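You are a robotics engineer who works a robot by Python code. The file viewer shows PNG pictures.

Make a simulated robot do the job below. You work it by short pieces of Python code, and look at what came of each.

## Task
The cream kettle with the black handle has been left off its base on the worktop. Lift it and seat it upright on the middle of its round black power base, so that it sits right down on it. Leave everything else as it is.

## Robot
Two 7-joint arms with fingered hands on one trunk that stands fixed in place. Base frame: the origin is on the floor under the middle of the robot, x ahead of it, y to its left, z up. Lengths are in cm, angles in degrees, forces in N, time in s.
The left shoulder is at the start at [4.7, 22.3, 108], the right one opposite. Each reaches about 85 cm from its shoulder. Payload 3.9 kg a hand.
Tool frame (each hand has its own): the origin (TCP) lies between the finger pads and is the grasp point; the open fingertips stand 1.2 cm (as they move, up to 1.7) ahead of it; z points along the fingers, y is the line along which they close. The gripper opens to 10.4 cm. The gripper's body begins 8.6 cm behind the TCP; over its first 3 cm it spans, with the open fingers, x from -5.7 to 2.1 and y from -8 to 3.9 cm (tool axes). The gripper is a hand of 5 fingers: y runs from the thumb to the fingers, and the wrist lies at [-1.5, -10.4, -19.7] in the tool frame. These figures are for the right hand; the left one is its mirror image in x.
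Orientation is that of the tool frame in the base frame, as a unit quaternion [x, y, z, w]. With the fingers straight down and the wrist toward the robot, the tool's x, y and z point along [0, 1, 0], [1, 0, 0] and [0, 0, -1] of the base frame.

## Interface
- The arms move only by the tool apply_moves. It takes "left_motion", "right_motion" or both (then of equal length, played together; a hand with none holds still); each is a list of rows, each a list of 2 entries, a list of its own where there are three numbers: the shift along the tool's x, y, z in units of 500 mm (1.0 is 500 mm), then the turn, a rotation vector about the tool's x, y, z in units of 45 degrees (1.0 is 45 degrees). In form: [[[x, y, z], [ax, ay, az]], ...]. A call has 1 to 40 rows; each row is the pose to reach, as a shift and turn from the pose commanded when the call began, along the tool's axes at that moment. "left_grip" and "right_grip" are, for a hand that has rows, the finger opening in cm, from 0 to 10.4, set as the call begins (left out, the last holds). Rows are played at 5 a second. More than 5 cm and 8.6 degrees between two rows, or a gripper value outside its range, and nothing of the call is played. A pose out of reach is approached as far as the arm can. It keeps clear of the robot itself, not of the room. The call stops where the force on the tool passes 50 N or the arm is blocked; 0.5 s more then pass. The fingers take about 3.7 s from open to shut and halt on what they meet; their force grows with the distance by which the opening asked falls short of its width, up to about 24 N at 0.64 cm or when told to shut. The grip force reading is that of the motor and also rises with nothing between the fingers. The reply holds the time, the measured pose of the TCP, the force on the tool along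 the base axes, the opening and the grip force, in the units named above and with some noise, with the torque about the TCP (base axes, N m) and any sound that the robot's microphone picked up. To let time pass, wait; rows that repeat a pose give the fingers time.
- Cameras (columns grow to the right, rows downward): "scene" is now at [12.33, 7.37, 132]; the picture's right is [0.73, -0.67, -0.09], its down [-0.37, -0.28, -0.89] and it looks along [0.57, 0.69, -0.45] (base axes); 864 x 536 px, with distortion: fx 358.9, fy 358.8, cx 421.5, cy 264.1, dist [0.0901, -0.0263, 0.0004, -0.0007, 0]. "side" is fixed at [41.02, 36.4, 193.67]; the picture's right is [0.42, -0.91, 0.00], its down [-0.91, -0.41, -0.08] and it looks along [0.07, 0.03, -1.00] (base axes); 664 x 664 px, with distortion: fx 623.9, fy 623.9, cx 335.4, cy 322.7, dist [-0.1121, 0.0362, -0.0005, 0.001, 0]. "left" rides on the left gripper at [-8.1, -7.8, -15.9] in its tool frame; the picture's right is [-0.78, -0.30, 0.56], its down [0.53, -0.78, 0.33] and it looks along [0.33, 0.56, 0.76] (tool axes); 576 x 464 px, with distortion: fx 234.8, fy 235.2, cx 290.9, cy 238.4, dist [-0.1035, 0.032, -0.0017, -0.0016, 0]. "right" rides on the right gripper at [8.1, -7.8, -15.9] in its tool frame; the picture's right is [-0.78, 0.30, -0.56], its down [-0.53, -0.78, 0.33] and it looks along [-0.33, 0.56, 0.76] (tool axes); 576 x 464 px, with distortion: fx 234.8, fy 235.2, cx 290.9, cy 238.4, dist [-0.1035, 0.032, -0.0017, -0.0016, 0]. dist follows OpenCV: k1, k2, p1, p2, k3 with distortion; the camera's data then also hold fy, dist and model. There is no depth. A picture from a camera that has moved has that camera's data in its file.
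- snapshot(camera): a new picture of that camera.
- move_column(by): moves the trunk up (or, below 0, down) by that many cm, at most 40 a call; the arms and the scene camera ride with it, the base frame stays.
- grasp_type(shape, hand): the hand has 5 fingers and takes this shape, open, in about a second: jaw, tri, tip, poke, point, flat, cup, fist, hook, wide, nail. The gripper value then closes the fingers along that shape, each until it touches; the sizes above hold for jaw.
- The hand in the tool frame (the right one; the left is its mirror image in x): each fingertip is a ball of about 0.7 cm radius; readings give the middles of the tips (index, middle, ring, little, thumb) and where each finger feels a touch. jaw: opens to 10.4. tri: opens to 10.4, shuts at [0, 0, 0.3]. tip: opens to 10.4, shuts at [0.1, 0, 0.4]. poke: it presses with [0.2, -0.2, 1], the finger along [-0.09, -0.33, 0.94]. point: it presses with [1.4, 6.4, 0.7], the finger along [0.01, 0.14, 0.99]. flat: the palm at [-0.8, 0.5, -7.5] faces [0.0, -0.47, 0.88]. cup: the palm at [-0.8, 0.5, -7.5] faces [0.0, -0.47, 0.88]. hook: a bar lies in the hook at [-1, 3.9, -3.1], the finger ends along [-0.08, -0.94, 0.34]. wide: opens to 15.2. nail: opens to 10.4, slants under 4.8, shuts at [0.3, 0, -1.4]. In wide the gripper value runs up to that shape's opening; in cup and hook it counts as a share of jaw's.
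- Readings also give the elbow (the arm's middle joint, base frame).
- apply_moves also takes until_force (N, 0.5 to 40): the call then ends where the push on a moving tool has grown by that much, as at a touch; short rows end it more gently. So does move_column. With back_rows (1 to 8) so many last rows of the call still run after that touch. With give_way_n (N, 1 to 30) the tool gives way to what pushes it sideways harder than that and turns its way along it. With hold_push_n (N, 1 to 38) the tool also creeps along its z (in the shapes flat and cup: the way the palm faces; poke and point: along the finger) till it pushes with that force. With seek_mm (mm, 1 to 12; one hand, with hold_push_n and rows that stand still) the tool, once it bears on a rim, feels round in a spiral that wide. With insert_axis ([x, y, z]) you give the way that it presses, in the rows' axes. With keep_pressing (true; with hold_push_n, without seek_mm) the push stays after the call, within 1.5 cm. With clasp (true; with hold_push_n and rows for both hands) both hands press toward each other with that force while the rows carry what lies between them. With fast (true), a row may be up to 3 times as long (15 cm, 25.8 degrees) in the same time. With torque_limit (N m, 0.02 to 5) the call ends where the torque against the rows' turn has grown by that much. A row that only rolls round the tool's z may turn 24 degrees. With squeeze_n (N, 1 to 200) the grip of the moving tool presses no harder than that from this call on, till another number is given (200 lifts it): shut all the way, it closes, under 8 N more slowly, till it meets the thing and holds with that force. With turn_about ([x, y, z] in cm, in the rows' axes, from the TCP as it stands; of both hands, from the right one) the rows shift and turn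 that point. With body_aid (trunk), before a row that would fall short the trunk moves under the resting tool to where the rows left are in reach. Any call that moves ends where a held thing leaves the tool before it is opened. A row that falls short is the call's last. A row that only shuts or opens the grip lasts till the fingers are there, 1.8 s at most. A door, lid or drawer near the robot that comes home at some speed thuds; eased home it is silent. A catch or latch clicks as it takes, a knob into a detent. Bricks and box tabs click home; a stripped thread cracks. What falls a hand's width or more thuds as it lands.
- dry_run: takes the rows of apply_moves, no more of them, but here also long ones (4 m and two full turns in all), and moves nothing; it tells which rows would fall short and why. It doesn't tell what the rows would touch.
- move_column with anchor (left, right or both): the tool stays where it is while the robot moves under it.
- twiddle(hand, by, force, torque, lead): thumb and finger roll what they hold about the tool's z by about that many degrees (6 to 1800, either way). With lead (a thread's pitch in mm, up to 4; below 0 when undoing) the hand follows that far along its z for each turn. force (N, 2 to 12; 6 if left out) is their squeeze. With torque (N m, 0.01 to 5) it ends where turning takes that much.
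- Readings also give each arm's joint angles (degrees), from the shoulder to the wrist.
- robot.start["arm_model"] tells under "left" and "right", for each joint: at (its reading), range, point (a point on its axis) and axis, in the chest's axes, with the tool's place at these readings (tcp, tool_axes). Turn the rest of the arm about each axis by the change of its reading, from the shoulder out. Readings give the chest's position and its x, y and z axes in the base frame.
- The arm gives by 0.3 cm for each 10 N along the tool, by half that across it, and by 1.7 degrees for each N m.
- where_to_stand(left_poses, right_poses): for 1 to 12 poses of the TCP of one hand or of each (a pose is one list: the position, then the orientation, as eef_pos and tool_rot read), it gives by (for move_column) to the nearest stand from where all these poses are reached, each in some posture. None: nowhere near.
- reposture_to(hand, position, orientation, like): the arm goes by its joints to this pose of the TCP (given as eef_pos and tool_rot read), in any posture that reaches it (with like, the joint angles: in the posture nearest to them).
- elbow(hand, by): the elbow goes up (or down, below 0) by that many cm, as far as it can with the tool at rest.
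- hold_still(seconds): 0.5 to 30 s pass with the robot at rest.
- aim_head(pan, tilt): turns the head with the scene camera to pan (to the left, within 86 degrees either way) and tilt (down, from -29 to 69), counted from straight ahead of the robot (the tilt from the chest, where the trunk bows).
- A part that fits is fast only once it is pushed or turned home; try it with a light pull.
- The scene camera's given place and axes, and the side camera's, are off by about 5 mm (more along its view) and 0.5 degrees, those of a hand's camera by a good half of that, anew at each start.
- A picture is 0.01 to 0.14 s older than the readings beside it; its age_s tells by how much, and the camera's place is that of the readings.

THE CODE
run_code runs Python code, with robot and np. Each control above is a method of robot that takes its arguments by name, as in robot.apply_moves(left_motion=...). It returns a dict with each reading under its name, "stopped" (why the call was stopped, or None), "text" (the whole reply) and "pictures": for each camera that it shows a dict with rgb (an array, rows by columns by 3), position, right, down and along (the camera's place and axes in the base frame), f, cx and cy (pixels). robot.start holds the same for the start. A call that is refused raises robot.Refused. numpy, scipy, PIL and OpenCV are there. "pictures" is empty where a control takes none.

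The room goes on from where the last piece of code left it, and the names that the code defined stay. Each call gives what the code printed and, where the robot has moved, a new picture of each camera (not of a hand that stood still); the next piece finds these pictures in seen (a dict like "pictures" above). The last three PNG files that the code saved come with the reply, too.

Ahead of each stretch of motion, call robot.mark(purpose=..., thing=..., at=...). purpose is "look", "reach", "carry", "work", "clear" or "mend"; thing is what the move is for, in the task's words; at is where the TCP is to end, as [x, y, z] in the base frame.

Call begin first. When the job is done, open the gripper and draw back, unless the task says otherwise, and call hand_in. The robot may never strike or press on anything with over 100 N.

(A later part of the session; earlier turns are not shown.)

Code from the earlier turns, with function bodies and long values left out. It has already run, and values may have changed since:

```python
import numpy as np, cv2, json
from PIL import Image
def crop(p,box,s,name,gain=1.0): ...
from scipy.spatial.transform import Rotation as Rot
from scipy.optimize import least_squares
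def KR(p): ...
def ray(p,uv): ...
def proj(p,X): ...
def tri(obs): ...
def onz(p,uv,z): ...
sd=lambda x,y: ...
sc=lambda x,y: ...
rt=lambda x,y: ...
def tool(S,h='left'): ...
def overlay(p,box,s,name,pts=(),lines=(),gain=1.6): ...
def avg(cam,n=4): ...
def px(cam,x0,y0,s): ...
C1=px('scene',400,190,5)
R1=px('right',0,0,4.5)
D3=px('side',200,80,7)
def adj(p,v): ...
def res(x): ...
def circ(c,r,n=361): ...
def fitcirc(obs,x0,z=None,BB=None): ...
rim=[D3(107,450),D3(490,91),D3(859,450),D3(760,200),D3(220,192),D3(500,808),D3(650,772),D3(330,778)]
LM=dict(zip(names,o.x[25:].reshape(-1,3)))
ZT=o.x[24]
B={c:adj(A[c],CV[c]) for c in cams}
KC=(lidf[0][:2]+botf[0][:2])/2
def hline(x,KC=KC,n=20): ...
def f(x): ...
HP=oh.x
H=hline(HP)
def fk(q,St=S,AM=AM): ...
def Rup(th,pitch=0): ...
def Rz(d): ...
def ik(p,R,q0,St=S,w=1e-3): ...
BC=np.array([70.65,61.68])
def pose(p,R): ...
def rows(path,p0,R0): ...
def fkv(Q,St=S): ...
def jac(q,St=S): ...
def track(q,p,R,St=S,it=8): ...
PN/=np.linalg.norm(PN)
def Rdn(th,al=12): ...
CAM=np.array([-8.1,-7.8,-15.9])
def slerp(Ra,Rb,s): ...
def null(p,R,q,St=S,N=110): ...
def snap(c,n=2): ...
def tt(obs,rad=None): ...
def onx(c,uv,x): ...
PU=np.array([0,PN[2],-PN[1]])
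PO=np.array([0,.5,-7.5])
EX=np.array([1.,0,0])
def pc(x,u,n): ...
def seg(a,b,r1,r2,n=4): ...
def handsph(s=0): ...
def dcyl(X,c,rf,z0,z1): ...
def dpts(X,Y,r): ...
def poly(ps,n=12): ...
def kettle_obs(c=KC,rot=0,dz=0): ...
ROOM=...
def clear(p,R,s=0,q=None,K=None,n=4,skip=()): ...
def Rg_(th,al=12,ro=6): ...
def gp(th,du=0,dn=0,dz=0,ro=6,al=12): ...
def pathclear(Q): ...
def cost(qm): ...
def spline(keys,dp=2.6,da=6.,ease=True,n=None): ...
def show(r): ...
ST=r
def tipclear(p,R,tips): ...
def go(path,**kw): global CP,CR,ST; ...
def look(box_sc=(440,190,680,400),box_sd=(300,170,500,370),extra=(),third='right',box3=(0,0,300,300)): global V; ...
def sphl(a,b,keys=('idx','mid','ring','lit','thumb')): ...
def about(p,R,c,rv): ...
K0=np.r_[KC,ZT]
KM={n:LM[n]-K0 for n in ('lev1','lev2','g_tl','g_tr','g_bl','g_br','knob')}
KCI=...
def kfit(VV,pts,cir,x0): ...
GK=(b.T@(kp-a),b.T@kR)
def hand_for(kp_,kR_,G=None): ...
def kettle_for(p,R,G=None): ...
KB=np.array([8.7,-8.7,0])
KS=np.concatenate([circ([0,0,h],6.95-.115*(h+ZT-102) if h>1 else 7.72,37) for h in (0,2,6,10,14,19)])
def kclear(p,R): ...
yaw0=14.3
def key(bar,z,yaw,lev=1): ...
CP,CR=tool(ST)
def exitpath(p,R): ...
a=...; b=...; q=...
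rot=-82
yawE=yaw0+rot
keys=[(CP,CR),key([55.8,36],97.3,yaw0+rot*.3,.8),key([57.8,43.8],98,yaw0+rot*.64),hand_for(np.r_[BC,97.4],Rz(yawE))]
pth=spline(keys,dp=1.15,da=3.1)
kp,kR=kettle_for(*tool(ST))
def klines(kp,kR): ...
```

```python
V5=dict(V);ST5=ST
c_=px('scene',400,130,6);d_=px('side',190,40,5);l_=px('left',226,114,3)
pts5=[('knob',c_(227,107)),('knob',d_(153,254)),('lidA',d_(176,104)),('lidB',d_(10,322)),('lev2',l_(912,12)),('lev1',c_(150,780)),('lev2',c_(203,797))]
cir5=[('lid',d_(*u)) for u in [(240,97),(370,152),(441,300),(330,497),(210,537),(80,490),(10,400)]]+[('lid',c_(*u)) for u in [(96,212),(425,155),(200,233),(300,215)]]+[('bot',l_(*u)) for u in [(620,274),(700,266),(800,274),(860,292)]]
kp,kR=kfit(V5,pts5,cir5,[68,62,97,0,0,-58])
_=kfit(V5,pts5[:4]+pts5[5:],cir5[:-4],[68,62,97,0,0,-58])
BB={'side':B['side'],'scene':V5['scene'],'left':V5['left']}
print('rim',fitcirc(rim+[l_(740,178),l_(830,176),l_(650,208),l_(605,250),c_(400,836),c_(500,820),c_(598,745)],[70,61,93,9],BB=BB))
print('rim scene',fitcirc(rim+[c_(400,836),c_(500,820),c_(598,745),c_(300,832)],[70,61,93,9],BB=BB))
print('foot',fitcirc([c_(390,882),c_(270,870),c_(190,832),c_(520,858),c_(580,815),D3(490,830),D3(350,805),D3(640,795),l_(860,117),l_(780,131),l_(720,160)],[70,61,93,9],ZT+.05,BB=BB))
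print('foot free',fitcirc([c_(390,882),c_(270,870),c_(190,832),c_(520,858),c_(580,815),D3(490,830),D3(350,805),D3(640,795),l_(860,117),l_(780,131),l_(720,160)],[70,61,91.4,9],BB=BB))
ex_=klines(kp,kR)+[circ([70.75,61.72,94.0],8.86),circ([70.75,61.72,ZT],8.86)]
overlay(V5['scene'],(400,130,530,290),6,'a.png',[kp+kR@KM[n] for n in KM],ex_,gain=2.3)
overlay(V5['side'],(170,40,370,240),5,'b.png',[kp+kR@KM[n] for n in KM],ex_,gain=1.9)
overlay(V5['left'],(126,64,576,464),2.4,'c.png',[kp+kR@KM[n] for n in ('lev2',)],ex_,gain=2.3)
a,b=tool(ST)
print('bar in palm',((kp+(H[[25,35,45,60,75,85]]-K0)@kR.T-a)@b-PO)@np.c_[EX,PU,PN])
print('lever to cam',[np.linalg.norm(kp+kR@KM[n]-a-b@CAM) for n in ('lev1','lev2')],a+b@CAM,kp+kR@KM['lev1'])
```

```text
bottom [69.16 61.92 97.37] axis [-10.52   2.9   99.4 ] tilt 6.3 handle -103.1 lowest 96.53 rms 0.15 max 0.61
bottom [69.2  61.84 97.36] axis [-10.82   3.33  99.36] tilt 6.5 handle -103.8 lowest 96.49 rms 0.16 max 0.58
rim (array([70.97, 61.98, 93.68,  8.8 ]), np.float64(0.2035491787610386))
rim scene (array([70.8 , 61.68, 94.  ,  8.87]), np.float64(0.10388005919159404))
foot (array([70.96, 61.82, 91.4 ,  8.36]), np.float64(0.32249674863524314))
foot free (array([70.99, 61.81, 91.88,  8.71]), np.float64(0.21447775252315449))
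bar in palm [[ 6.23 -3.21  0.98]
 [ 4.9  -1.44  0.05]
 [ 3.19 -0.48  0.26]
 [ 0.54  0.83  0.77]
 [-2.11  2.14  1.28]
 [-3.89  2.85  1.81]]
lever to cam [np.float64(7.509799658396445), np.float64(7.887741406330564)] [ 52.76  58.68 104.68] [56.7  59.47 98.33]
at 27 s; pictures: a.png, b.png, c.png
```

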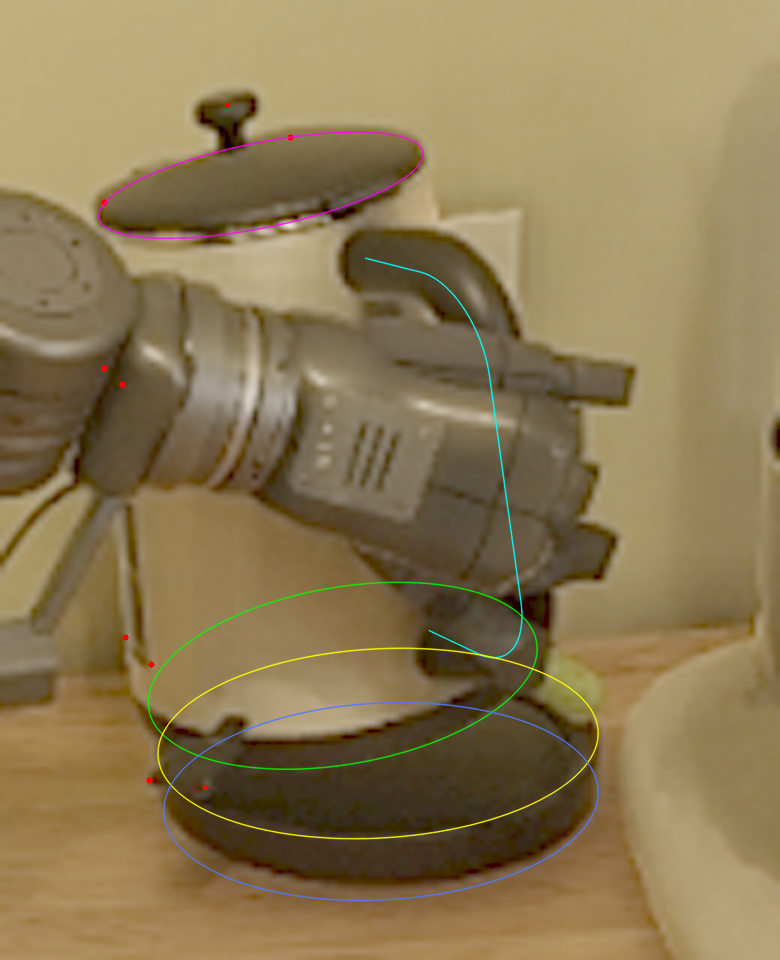

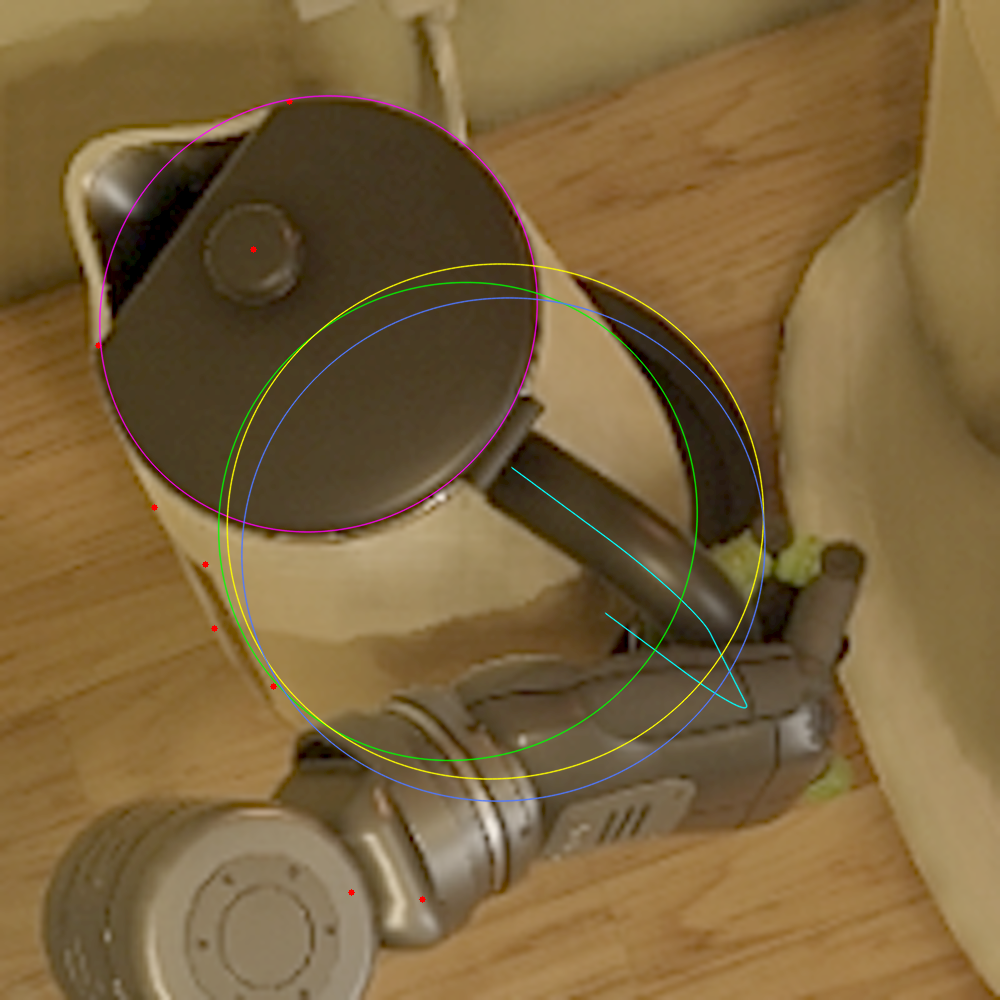

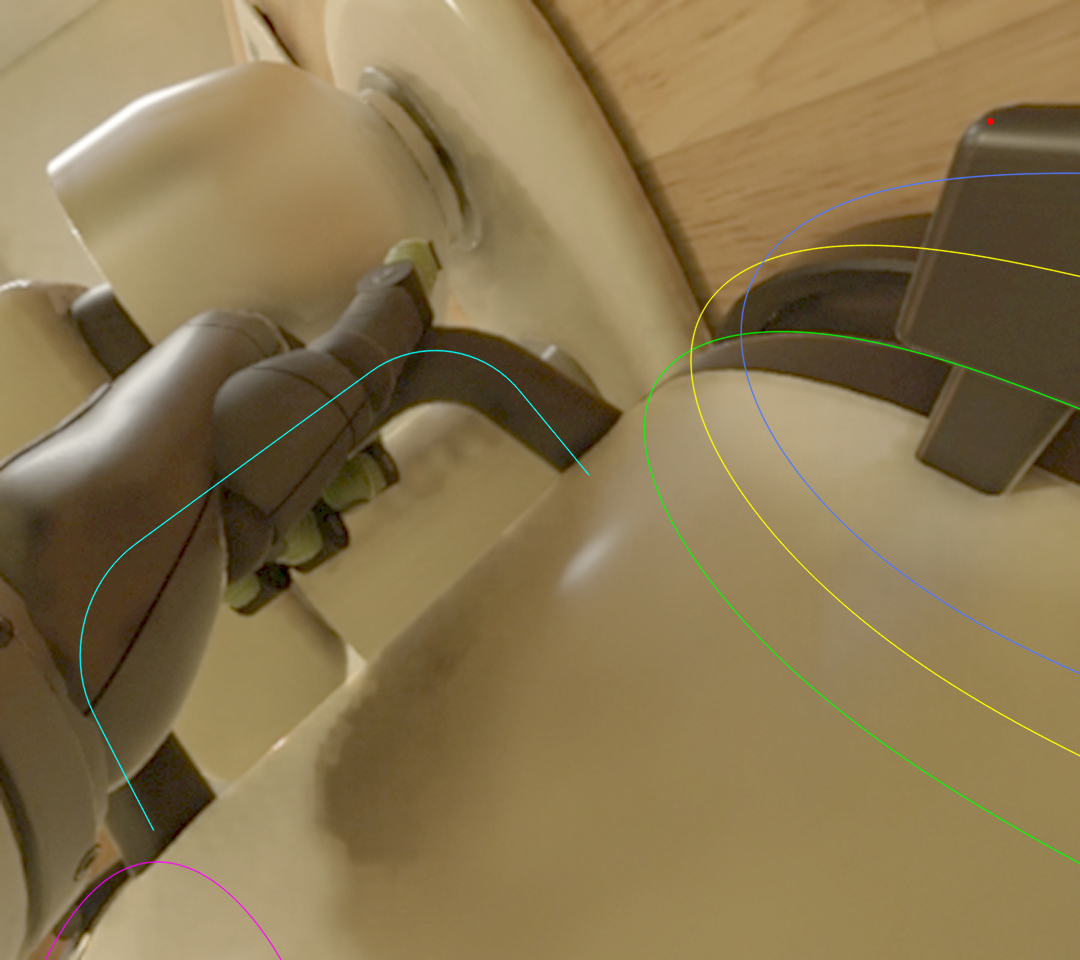

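```python
def rereg(p,ref):
    g0=cv2.cvtColor(ref['rgb'],cv2.COLOR_RGB2GRAY);g1=cv2.cvtColor(p['rgb'],cv2.COLOR_RGB2GRAY)
    X=np.array([LM[n] for n in ('k1','k2','k3','logo','mlogo','pl1')]+[[66.64,32.07,119.79],onz(ref,(366,252),ZT),onz(ref,(376,337),94.2)])
    o_,d=ray(ref,(508,90));X=np.r_[X,[o_+d*(152-o_[0]-o_[1])/(d[0]+d[1])]]
    u0=proj(ref,X).astype(np.float32);u1=proj(p,X).astype(np.float32)
    g1=np.clip(g1*(g0[100:400,540:800].mean()/g1[100:400,540:800].mean()),0,255).astype(np.uint8)
    u,st,_=cv2.calcOpticalFlowPyrLK(g0,g1,u0[:,None],u1[:,None].copy(),winSize=(11,11),maxLevel=0,flags=cv2.OPTFLOW_USE_INITIAL_FLOW)
    u=u[:,0];print('shift',(u-u1).ravel())
    o=least_squares(lambda v:np.r_[((proj(adj(p,v),X)-u)/.2).ravel(),v/.1],np.zeros(6),loss='cauchy');return adj(p,o.x)
V5['scene']=rereg(V5['scene'],B['scene'])
band=fitcirc([C1(440,899),C1(340,887),C1(260,851),C1(540,882),C1(640,820),C1(205,795),R1(270,788),R1(130,770),R1(470,727)],[50,38,92.5,7.8]);print(band)
KCI['band']=circ([0,0,band[0][2]-ZT],band[0][3],1441)
Hf=hline(HP,n=80)-K0
def kfit2(VV,pts,cir,sil,hsil,x0):
    t=np.linspace(30,120,1800)
    RP=[(n,*ray(VV[c],uv)) for n,(c,uv) in pts];RC=[(n,*ray(VV[c],uv)) for n,(c,uv) in cir];RS=[ray(VV[c],uv) for c,uv in sil];RHs=[ray(VV[c],uv) for c,uv in hsil]
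    def f(x):
        R=Rot.from_rotvec(np.radians(x[3:])).as_matrix();r=[]
        for n,o_,d in RP: r+=list(.6*np.cross(x[:3]+R@KM[n]-o_,d))
        for n,o_,d in RC: r.append(np.linalg.norm(np.cross(x[:3]+KCI[n]@R.T-o_,d),axis=1).min())
        for o_,d in RS:
            X=(o_+t[:,None]*d-x[:3])@R;r.append((np.hypot(X[:,0],X[:,1])-np.interp(X[:,2],[-5,0,1.5,2.6,9,16.5,19.3,25],[-9,7.7,7.86,7.83,7.2,6.3,5.9,-9])).min())
        for o_,d in RHs: r.append(np.linalg.norm(np.cross(x[:3]+Hf@R.T-o_,d),axis=1).min()-1.1)
        return np.array(r)
    o=least_squares(f,x0,diff_step=1e-4,loss='soft_l1',f_scale=.1);R=Rot.from_rotvec(np.radians(o.x[3:])).as_matrix();hd_=R@[.7071,-.7071,0]
    print('bottom',o.x[:3],'axis',R[:,2]*100,'tilt',round(np.degrees(np.arccos(R[2,2])),1),'handle',round(np.degrees(np.arctan2(hd_[1],hd_[0])),1),'rms',round(np.std(o.fun),2),'max',round(np.abs(o.fun).max(),2))
    return o.x[:3],R
sil5=[d_(*u) for u in [(440,240),(500,318),(555,395),(585,470),(592,520),(30,460),(80,555),(130,640),(170,705)]]+[c_(*u) for u in [(116,520),(122,600),(130,690),(436,205)]]
hs5=[d_(*u) for u in [(480,458),(560,512),(430,533),(500,580)]]
kp,kR=kfit2(V5,[pts5[0],pts5[1],('lidA',d_(176,104)),('lidB',d_(2,345))]+pts5[5:],cir5[:-4]+[('band',c_(*u)) for u in [(300,740),(400,721),(470,688),(160,716)]],sil5,hs5,[69,62,97.3,1,-6,-56])
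BB={'side':B['side'],'scene':V5['scene']}
print('rim scene',fitcirc(rim[:5]+[c_(400,836),c_(500,820),c_(598,745),c_(300,832)],[70,61,93,9],BB=BB))
print('low edge',fitcirc([c_(390,882),c_(270,870),c_(190,832),c_(520,858),c_(580,815),D3(490,830),D3(350,805),D3(640,795)],[70,61,91.4,9],BB=BB))
ex_=klines(kp,kR)+[circ([70.8,61.75,94.0],8.86)]
overlay(V5['scene'],(400,130,530,290),6,'a.png',[kp+kR@KM[n] for n in KM],ex_,gain=2.3)
overlay(V5['side'],(170,40,370,240),5,'b.png',[kp+kR@KM[n] for n in KM],ex_,gain=1.9)
im=V5['scene']['rgb'][230:290,410:515].astype(float)*4.5
Image.fromarray(cv2.resize(im.clip(0,255).astype(np.uint8),None,fx=10,fy=10,interpolation=cv2.INTER_CUBIC)).save('c.png')
```

```text
shift [-0.24 -0.41  0.23 -0.65  0.52 -0.55 -5.1  -0.13 -0.09 -0.67 -0.01 -0.62 -0.03 -0.87 -0.1  -0.3  -0.27  0.14 -0.   -0.77]
(array([49.6 , 38.22, 93.42,  7.66]), np.float64(0.03635642581005584))
bottom [68.47 61.65 96.94] axis [-6.8   4.52 99.67] tilt 4.7 handle -101.6 rms 0.14 max 0.43
rim scene (array([70.85, 61.73, 93.86,  8.88]), np.float64(0.11937994805424143))
low edge (array([70.77, 61.4 , 91.96,  8.62]), np.float64(0.09926189168187118))
at 27 s; pictures: a.png, b.png, c.png
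```

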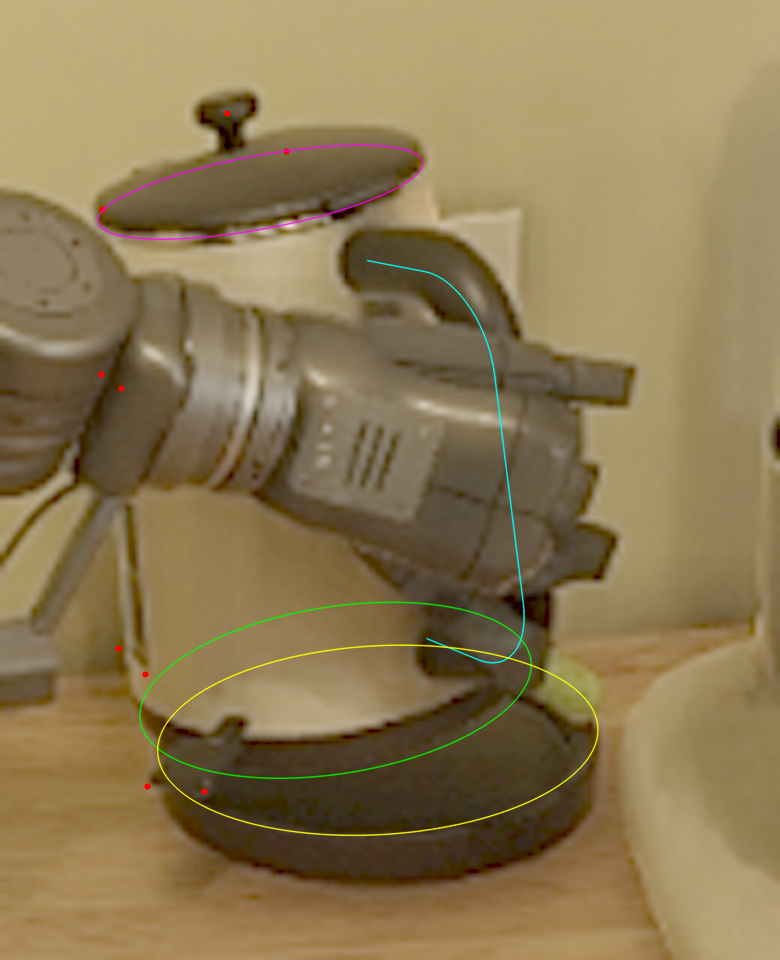

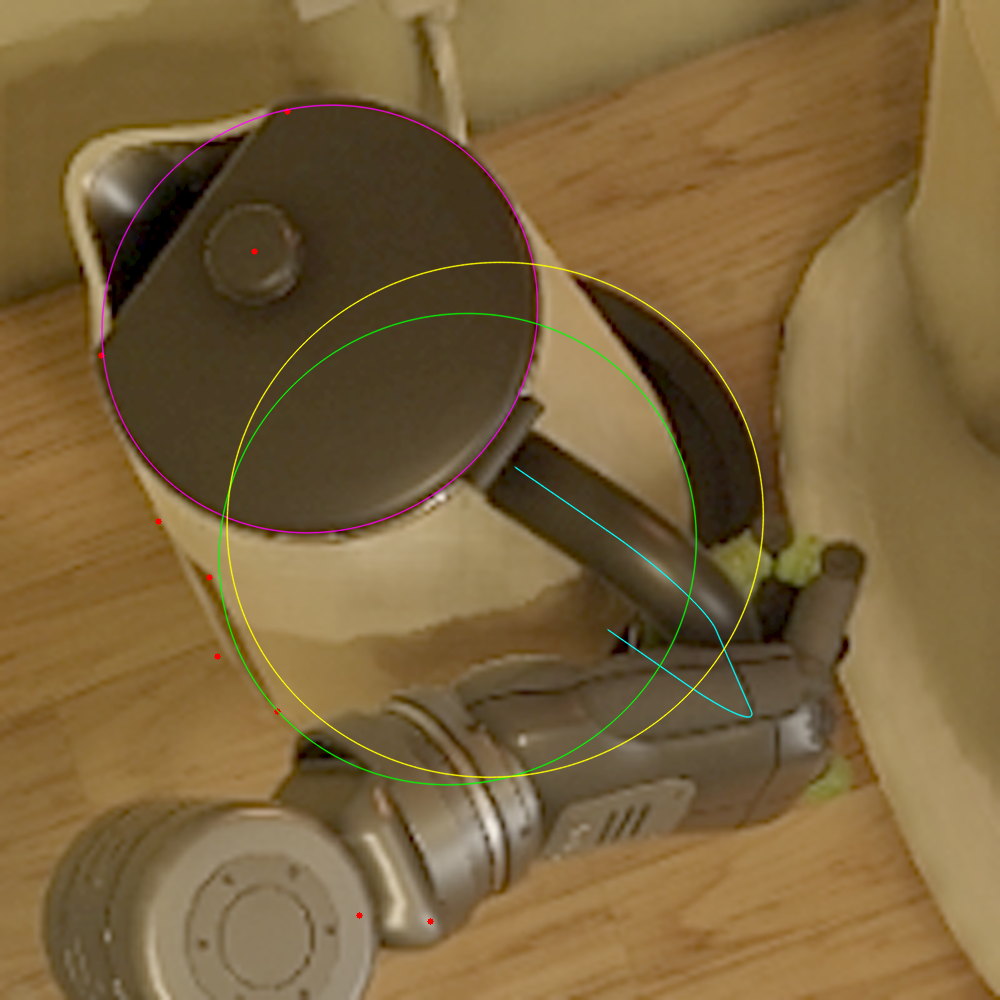

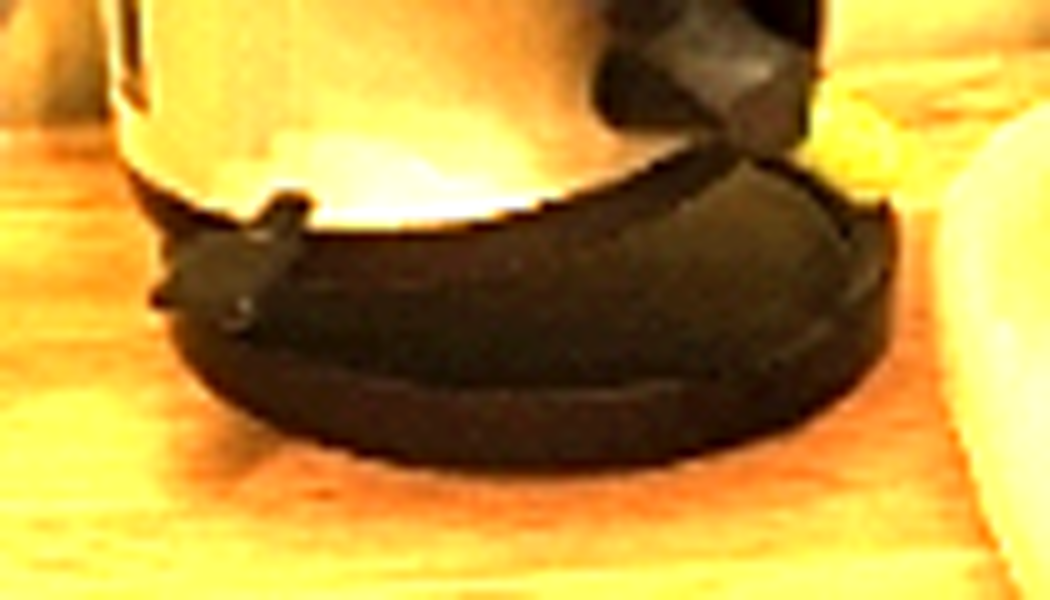

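```python
bp=[C1(440,899),C1(340,887),C1(260,851),C1(540,882),C1(640,820),C1(205,795),R1(270,788),R1(130,770),R1(470,727)]
zb=least_squares(lambda z:[np.linalg.norm(onz(B[c],uv,z[0])[:2]-KC)-7.84 for c,uv in bp],[92.6]);print('band z',zb.x,zb.fun)
KCI['band']=circ([0,0,zb.x[0]-ZT],7.84,2881)
e_=px('scene',410,230,10);l2_=px('left',126,64,2.4)
P5=[pts5[0],pts5[1],('lev1',e_(158,295)),('lev2',e_(240,318)),('lev2',l_(915,18)),('g_br',e_(142,112)),('g_tr',d_(98,572))]
C5=[x for x in cir5[:-4]]+[('band',e_(*u)) for u in [(400,233),(500,215),(600,185),(680,142),(170,200),(130,168)]]+[('bot',e_(*u)) for u in [(400,288),(560,255),(690,195)]]+cir5[-4:]+[('band',l_(*u)) for u in [(600,313),(680,317),(770,338),(850,368),(1030,448)]]
S5=sil5+[l_(*u) for u in [(500,352),(350,495),(250,590),(100,730),(10,815)]]
RIM=rim[:5]+[e_(*u) for u in [(550,392),(420,382),(700,374),(820,327),(899,225)]]+[l_(740,178),l_(830,177),l_(650,208)]
LOW=[e_(*u) for u in [(550,477),(400,463),(270,423),(190,360),(700,457),(820,405),(890,325)]]+[D3(490,830),D3(350,805),D3(640,795),l_(860,117),l_(780,131),l_(720,160)]
t=np.linspace(3,120,3000)
def joint(useleft=True):
    pre=lambda c,uv:(c,*ray(V5[c] if c!='side' else B['side'],uv))
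    keep=lambda c:useleft or c!='left'
    RP=[(n,pre(*o)) for n,o in P5 if keep(o[0])];RC=[(n,pre(*o)) for n,o in C5 if keep(o[0])];RS=[pre(*o) for o in S5 if keep(o[0])];RHs=[pre(*o) for o in hs5]
    RR=[pre(*o) for o in RIM if keep(o[0])];RL=[pre(*o) for o in LOW if keep(o[0])]
    def f(x):
        R=Rot.from_rotvec(np.radians(x[3:6])).as_matrix();Q=Rot.from_rotvec(np.radians(x[15:18])).as_matrix()
        g=lambda a:(a[1]+x[12:15],Q@a[2]) if a[0]=='left' else a[1:]
        def cd(o_,d,z,rad):
            X=o_+d*(z-o_[2])/d[2];rr=np.hypot(X[0],X[1]);tg=np.array([-X[1],X[0],0])/rr;nn=np.cross(tg,d);nn/=np.linalg.norm(nn)
            return (rr-rad)*abs(nn[:2]@X[:2]/rr)
        r=[]
        for n,a in RP: o_,d=g(a);r+=list(.6*np.cross(x[:3]+R@KM[n]-o_,d))
        for n,a in RC: o_,d=g(a);r.append(cd(R.T@(o_-x[:3]),R.T@d,KCI[n][0,2],KCI[n][0,0]))
        for a in RS:
            o_,d=g(a);X=(o_+t[:,None]*d-x[:3])@R;r.append((np.hypot(X[:,0],X[:,1])-np.interp(X[:,2],[-5,0,1.5,2.6,9,16.5,19.3,25],[-9,7.7,7.86,7.83,7.25,6.35,5.9,-9])).min())
        for a in RHs: o_,d=g(a);r.append(np.linalg.norm(np.cross(x[:3]+Hf@R.T-o_,d),axis=1).min()-1.15)
        for a in RR: o_,d=g(a);r.append(cd(o_-[x[6],x[7],0],d,x[8],x[9]))
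        for a in RL: o_,d=g(a);r.append(cd(o_-[x[6],x[7],0],d,x[10],x[11]))
        return np.r_[r,x[12:15]*.1/.7,x[15:18]*.1/.7]
    o=least_squares(f,np.r_[69,62,97.3,1,-6,-56,70.8,61.7,93.9,8.88,91.9,8.6,np.full(6,.01)],loss='soft_l1',f_scale=.12)
    R=Rot.from_rotvec(np.radians(o.x[3:6])).as_matrix();J=o.jac;sd_=np.sqrt(np.diag(np.linalg.inv(J.T@J)))*np.std(o.fun)
    print('kettle',o.x[:3],R[:,2]*100,'base',o.x[6:12],'left',o.x[12:],'rms',np.std(o.fun).round(3),'sd',sd_[:8],'to go',o.x[6:8]-o.x[:2]);return o.x,R
xa,Ra=joint(False);xb,Rb=joint(True)
```

```text
band z [92.9] [-0.03 -0.03 -0.11 -0.05  0.05 -0.15  0.13  0.24  0.06]
kettle [68.68 61.93 97.22] [-8.32  2.86 99.61] base [70.83 61.68 93.93  8.87 91.76  8.72] left [0. 0. 0. 0. 0. 0.] rms 0.101 sd [0.1  0.11 0.06 0.44 0.22 0.37 0.1  0.09] to go [ 2.15 -0.25]
kettle [68.64 61.87 97.22] [-8.12  3.17 99.62] base [70.84 61.7  93.89  8.87 91.74  8.73] left [-0.48 -0.41  0.09  0.15 -0.67 -0.43] rms 0.092 sd [0.07 0.07 0.05 0.3  0.19 0.33 0.07 0.07] to go [ 2.2  -0.17]
at 27 s; pictures: none, as the robot has not moved
```

```python
kp,kR=xb[:3],Rb;BC=xb[6:8].copy()
CP,CR=tool(ST);GK=(CR.T@(kp-CP),CR.T@kR)
hd_=kR@[.7071,-.7071,0];yaw1=np.degrees(np.arctan2(hd_[1],hd_[0]))+45;print(yaw1-45)
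OFF=np.array([-.45,-.35,0])   # where the pictures show the hand, against its readings
print('bar in palm',((kp+(H[[25,35,45,60,75,85]]-K0)@kR.T-CP-OFF)@CR-PO)@np.c_[EX,PU,PN])
for dy in (0,-5,-9,-13):
    dn_=hand_for(np.r_[BC,93],Rz(yaw1+dy));q=np.array(ST['left_joint angles'])
    for a,b in spline([(CP,CR),dn_],dp=1): q=track(q,a,b,ST)
    print(dy,a,q.round(),clear(a+OFF,b,0,q,K={},n=3),clear(a+OFF,b,.5,K={},n=1),kclear(a,b))
    print('   ',robot.dry_run(left_motion=rows([hand_for(np.r_[BC,95],Rz(yaw1+dy)),dn_,hand_for(np.r_[BC+[.7,.4],92.3],Rz(yaw1+dy))],CP,CR))['text'].split('\n')[0])
```

```text
-101.38987741860888
bar in palm [[ 6.37 -3.07  1.66]
 [ 5.06 -1.29  0.73]
 [ 3.34 -0.36  0.9 ]
 [ 0.67  0.93  1.35]
 [-2.01  2.21  1.8 ]
 [-3.81  2.9   2.28]]
0 [ 73.98  51.78 101.24] [ 103.   50.  -91.   31.  143.  -56. -154.] [(-0.1, 'bowl', 'ring'), (1.5, 'mixbase', 'thumb'), (4.7, 'top', 'thumb')] [(1.5, 'mixbase', 'thumb')] [(-1.2, 'base'), (1.6, 'mixbase'), (1.6, 'top')]
    every row is in reach
-5 [ 73.1   51.54 101.24] [ 103.   48.  -89.   25.  145.  -64. -160.] [(0.3, 'bowl', 'ring'), (1.8, 'mixbase', 'thumb'), (4.7, 'top', 'thumb')] [(1.8, 'mixbase', 'thumb')] [(-1.2, 'base'), (1.6, 'mixbase'), (1.6, 'top')]
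    every row is in reach
-9 [ 72.39  51.41 101.24] [ 103.   45.  -88.   16.  146.  -72. -165.] [(0.9, 'bowl', 'ring'), (2.3, 'mixbase', 'thumb'), (4.7, 'top', 'thumb')] [(2.2, 'bowl', 'ring')] [(-1.2, 'base'), (1.6, 'mixbase'), (1.6, 'top')]
    left hand would fall short: row 3 (row 3: the arm is stretched; short by 1.0 cm and 0.0 degrees; the last pose is in reach with the trunk moved by -5.0 cm; with body_aid the robot looks for a place from which the rows are in reach)
-13 [ 71.67  51.33 101.24] [ 103.   40.  -87.    5.  147.  -81. -171.] [(1.5, 'bowl', 'ring'), (2.9, 'mixbase', 'thumb'), (4.7, 'top', 'thumb')] [(2.7, 'bowl', 'ring')] [(-1.2, 'base'), (1.6, 'mixbase'), (1.6, 'top')]
    left hand would fall short: row 1, 2, 3 (row 1: the arm is stretched; short by 0.5 cm and 2.0 degrees; the last pose is in reach with the trunk moved by -10.0 cm; with body_aid the robot looks for a place from which the rows are in reach)
at 27 s; pictures: scene, side
```

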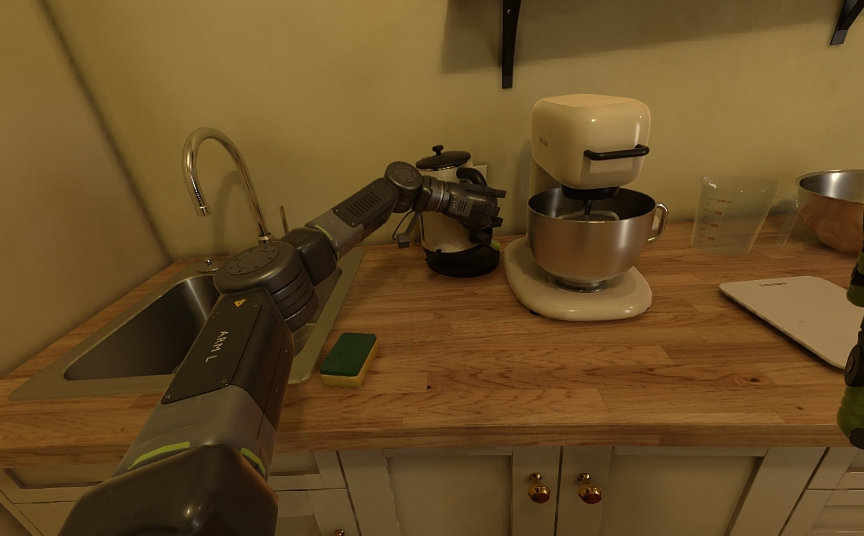

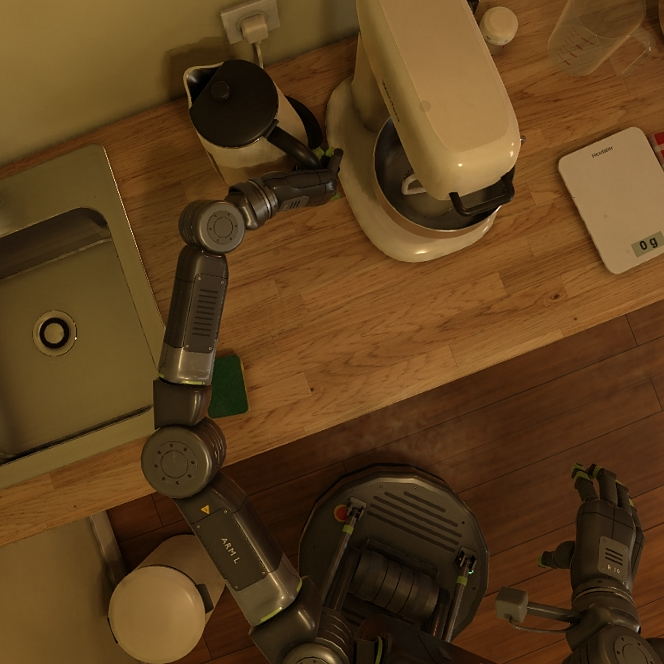

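```python
yawF=yaw1-3
tg=hand_for(np.r_[BC+[.15,0],94.8],Rz(yawF))
pth=spline([(CP,CR),tg],n=7)
robot.mark(purpose='carry',thing='the cream kettle with the black handle',at=[float(v) for v in hand_for(np.r_[BC,93],Rz(yawF))[0]])
r=go(pth)
kp,kR=kettle_for(*tool(ST));print(kp,kR[:,2]*100)
V={c:snap(c,2) for c in ('scene','side','left')}
V['scene']=rereg(V['scene'],B['scene'])
def ov(kp,kR):
    ex_=klines(kp,kR)[:2]+[kp+KCI['band']@kR.T,circ([*BC,93.9],8.87)]
    overlay(V['scene'],(400,130,530,290),6,'a.png',[kp+kR@KM[n] for n in KM],ex_,gain=2.3)
    overlay(V['side'],(170,40,370,240),5,'b.png',[kp+kR@KM[n] for n in KM],ex_,gain=1.9)
    overlay(V['left'],(226,114,576,464),3,'c.png',[],[],gain=1.9)
ov(kp,kR)
```

```text
stopped None
clock: 29.0
left_eef_pos: [73.56, 51.73, 103.0]
left_tool_rot: [0.818, -0.065, 0.559, -0.12]
left_wrist_force: [0.0, -0.8, -13.4]
left_wrist_torque: [-1.13, -0.3, 0.01]
left_grip_width: 0.31
left_finger_force: 23.9
left_shape: hook
left_fingertips: [[-0.87, -0.36, -4.65], [0.81, -1.2, -6.2], [2.47, -1.77, -6.98], [4.34, -0.85, -5.51], [-5.05, 4.97, -4.46]]
left_touch: [[-1.12, 2.43, -5.14], [1.04, -0.87, -6.08], [2.71, -1.42, -6.85], [4.11, -0.72, -5.93], [-3.72, 2.17, -5.39]]
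left_joint angles: [101.4, 47.5, -76.3, 25.5, 131.0, -64.1, -154.6]
left_elbow: [27.85, 45.32, 110.08]
left joints allow a turn about the tool's z of: [40.0, -360.0]
chest position: [1.11, 0.46, 108.29]
chest axes: [[0.991, -0.0005, -0.134], [-0.0001, 1.0, -0.0038], [0.134, 0.0037, 0.991]]
err [-0.04  0.1  -0.04] [-0.27 -0.06 -0.17]
[70.98 61.77 94.71] [ -0.1    0.46 100.  ]
shift [-0.16 -0.04 -0.01 -0.07  0.08  0.   -0.79  0.03 -0.07 -0.08 -0.19 -0.02 -0.04 -0.11 25.43 43.55 -0.02  0.2   0.12 -0.16]
at 29 s; pictures: scene, left, side, a.png, b.png, c.png
```

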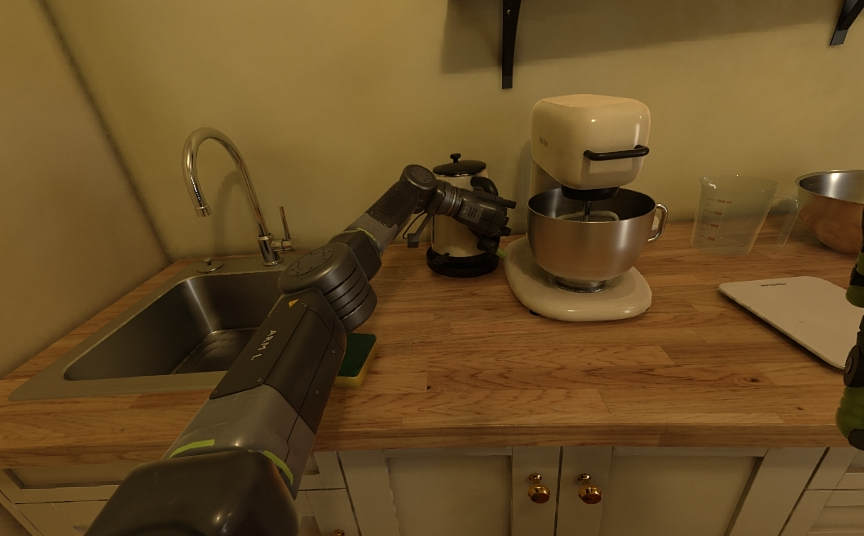

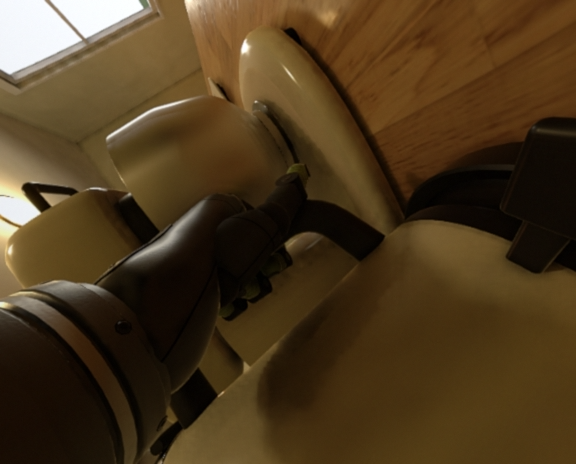

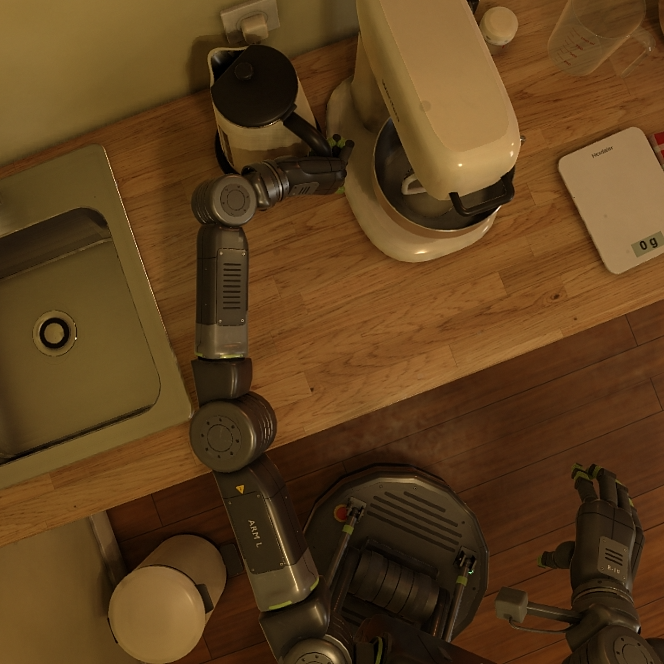

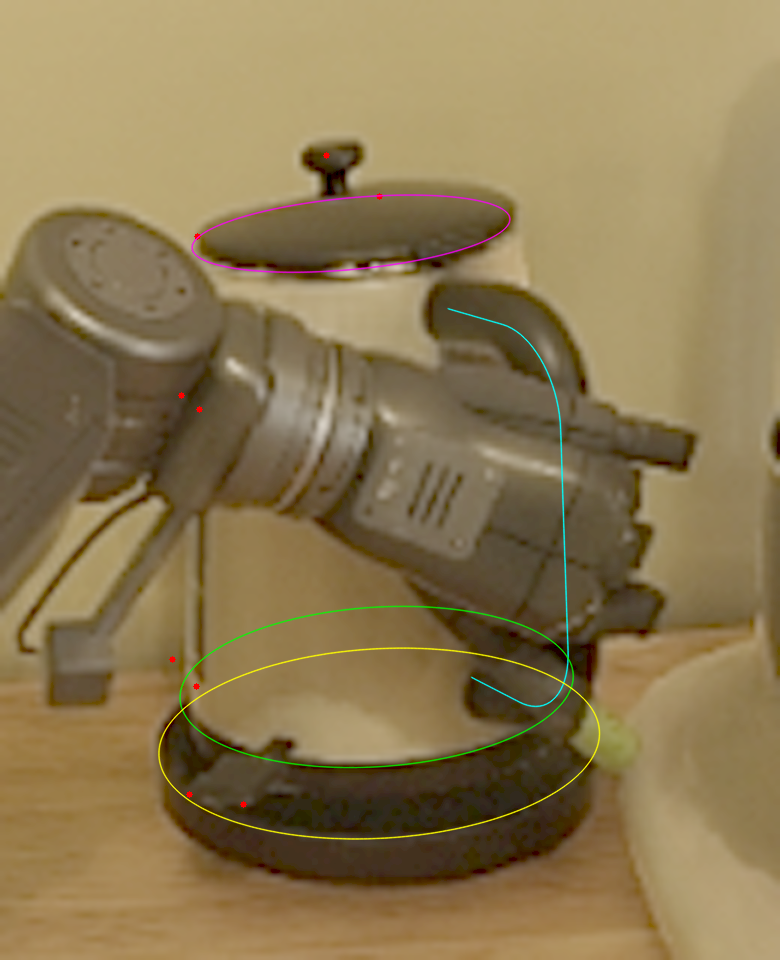

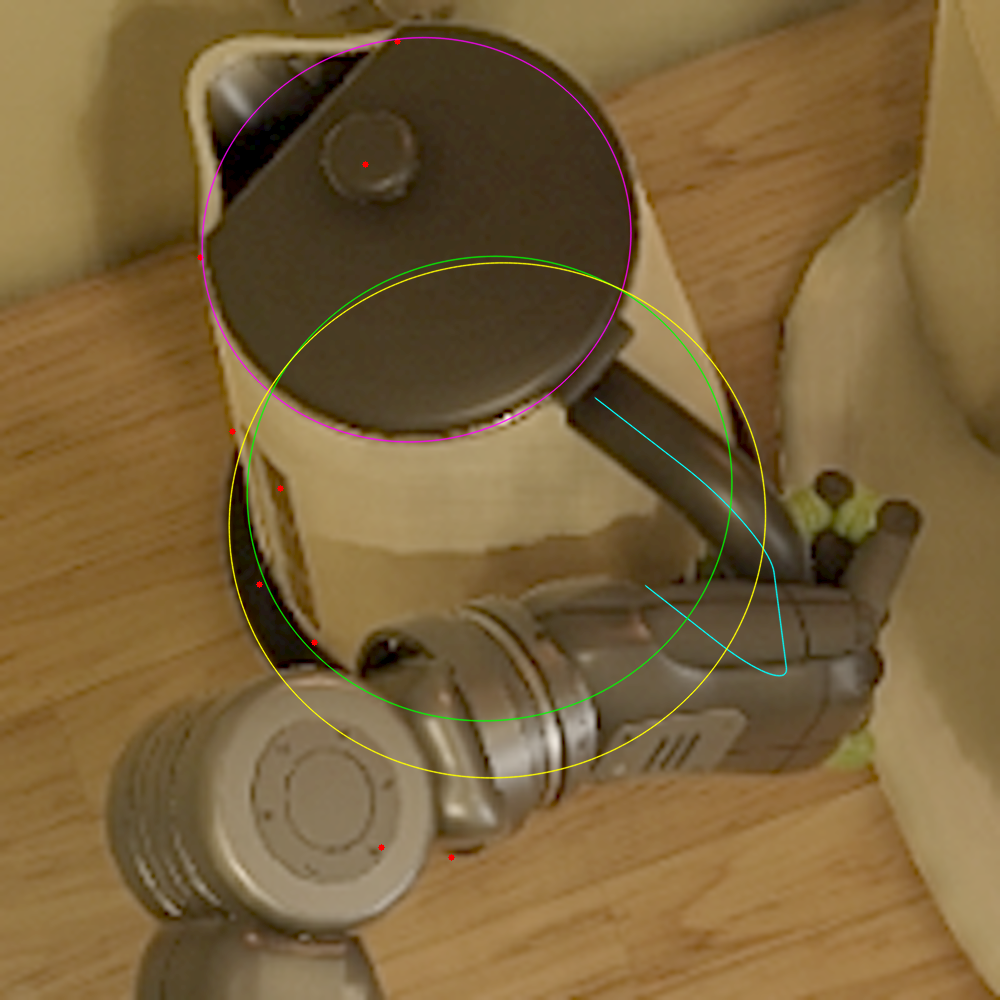

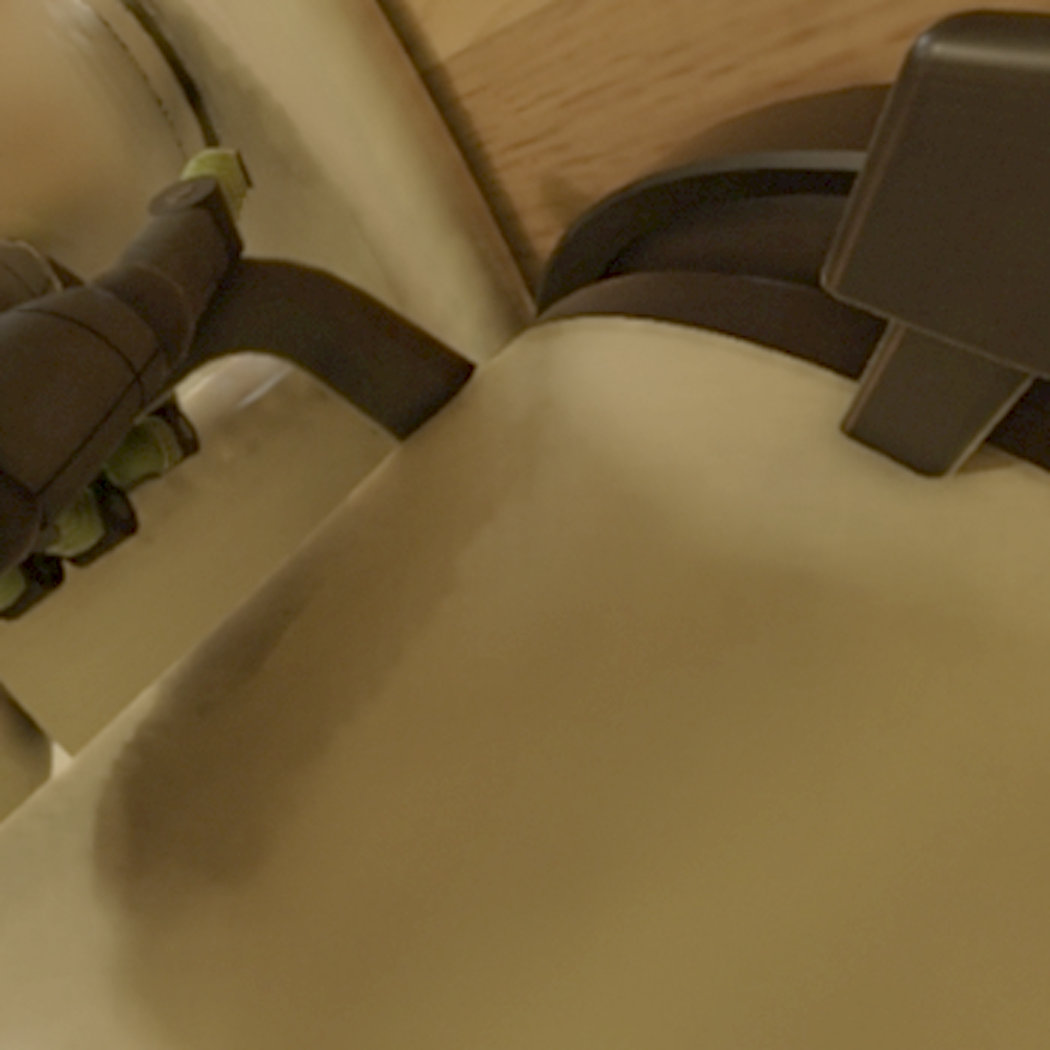

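```python
V6=dict(V);ST6=ST
dz=np.array([.2,.55,.9,1.2,1.45,1.65,1.85,2.0,2.15,2.3,2.45,2.6])
pth=[(CP+np.array([-.33,-.03,0])*min(1,d/.9)-[0,0,d],CR) for d in dz]
robot.mark(purpose='carry',thing='the cream kettle with the black handle',at=[float(v) for v in pth[7][0]])
r=go(pth,until_force=11)
kp,kR=kettle_for(*tool(ST));kp=kp+[.2,0,0];print(kp,kR[:,2]*100)
V={c:snap(c,2) for c in ('scene','side','left')}
V['scene']=rereg(V['scene'],B['scene'])
ov(kp,kR)
```

```text
stopped stopped in row 12 (left hand): the force on the tool changed by as much as was asked; the commanded pose now lies on the row's line, as far along as the tool got
clock: 32.0
left_eef_pos: [73.12, 51.56, 100.91]
left_tool_rot: [0.821, -0.075, 0.55, -0.131]
left_wrist_force: [1.3, -1.7, -6.3]
left_wrist_torque: [-0.57, 0.04, 0.03]
left_grip_width: 0.3
left_finger_force: 24.2
left_shape: hook
left_fingertips: [[-0.87, -0.36, -4.65], [0.91, -1.26, -6.2], [2.67, -1.8, -7.02], [4.28, -0.7, -5.58], [-5.04, 4.82, -4.48]]
left_touch: [[-1.11, 2.39, -5.19], [0.81, 1.7, -5.36], [2.67, -1.41, -6.83], [4.19, -0.71, -6.01], [-3.59, 2.12, -5.31]]
left_joint angles: [97.4, 49.3, -72.7, 30.1, 127.2, -62.1, -153.6]
left_elbow: [27.3, 45.96, 108.55]
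left joints allow a turn about the tool's z of: [50.0, -360.0]
chest position: [1.11, 0.26, 108.62]
chest axes: [[0.9914, -0.0003, -0.131], [-0.0001, 1.0, -0.0026], [0.131, 0.0026, 0.9914]]
stopped in row 12 (left hand): the force on the tool changed by as much as was asked; the commanded pose now lies on the row's line, as far along as the tool got
err [-0.15 -0.04  0.47] [ 1.43  1.04 -0.25]
[70.61 61.85 92.97] [ 1.8  -2.5  99.95]
shift [-0.22  0.12  0.16  0.13  0.24  0.27  1.24  0.15 -0.12 -0.08 -0.3  -0.    0.12  0.01 24.66 46.89 -0.51 -0.05  0.14  0.07]
at 32 s; pictures: scene, left, side, a.png, b.png, c.png
```

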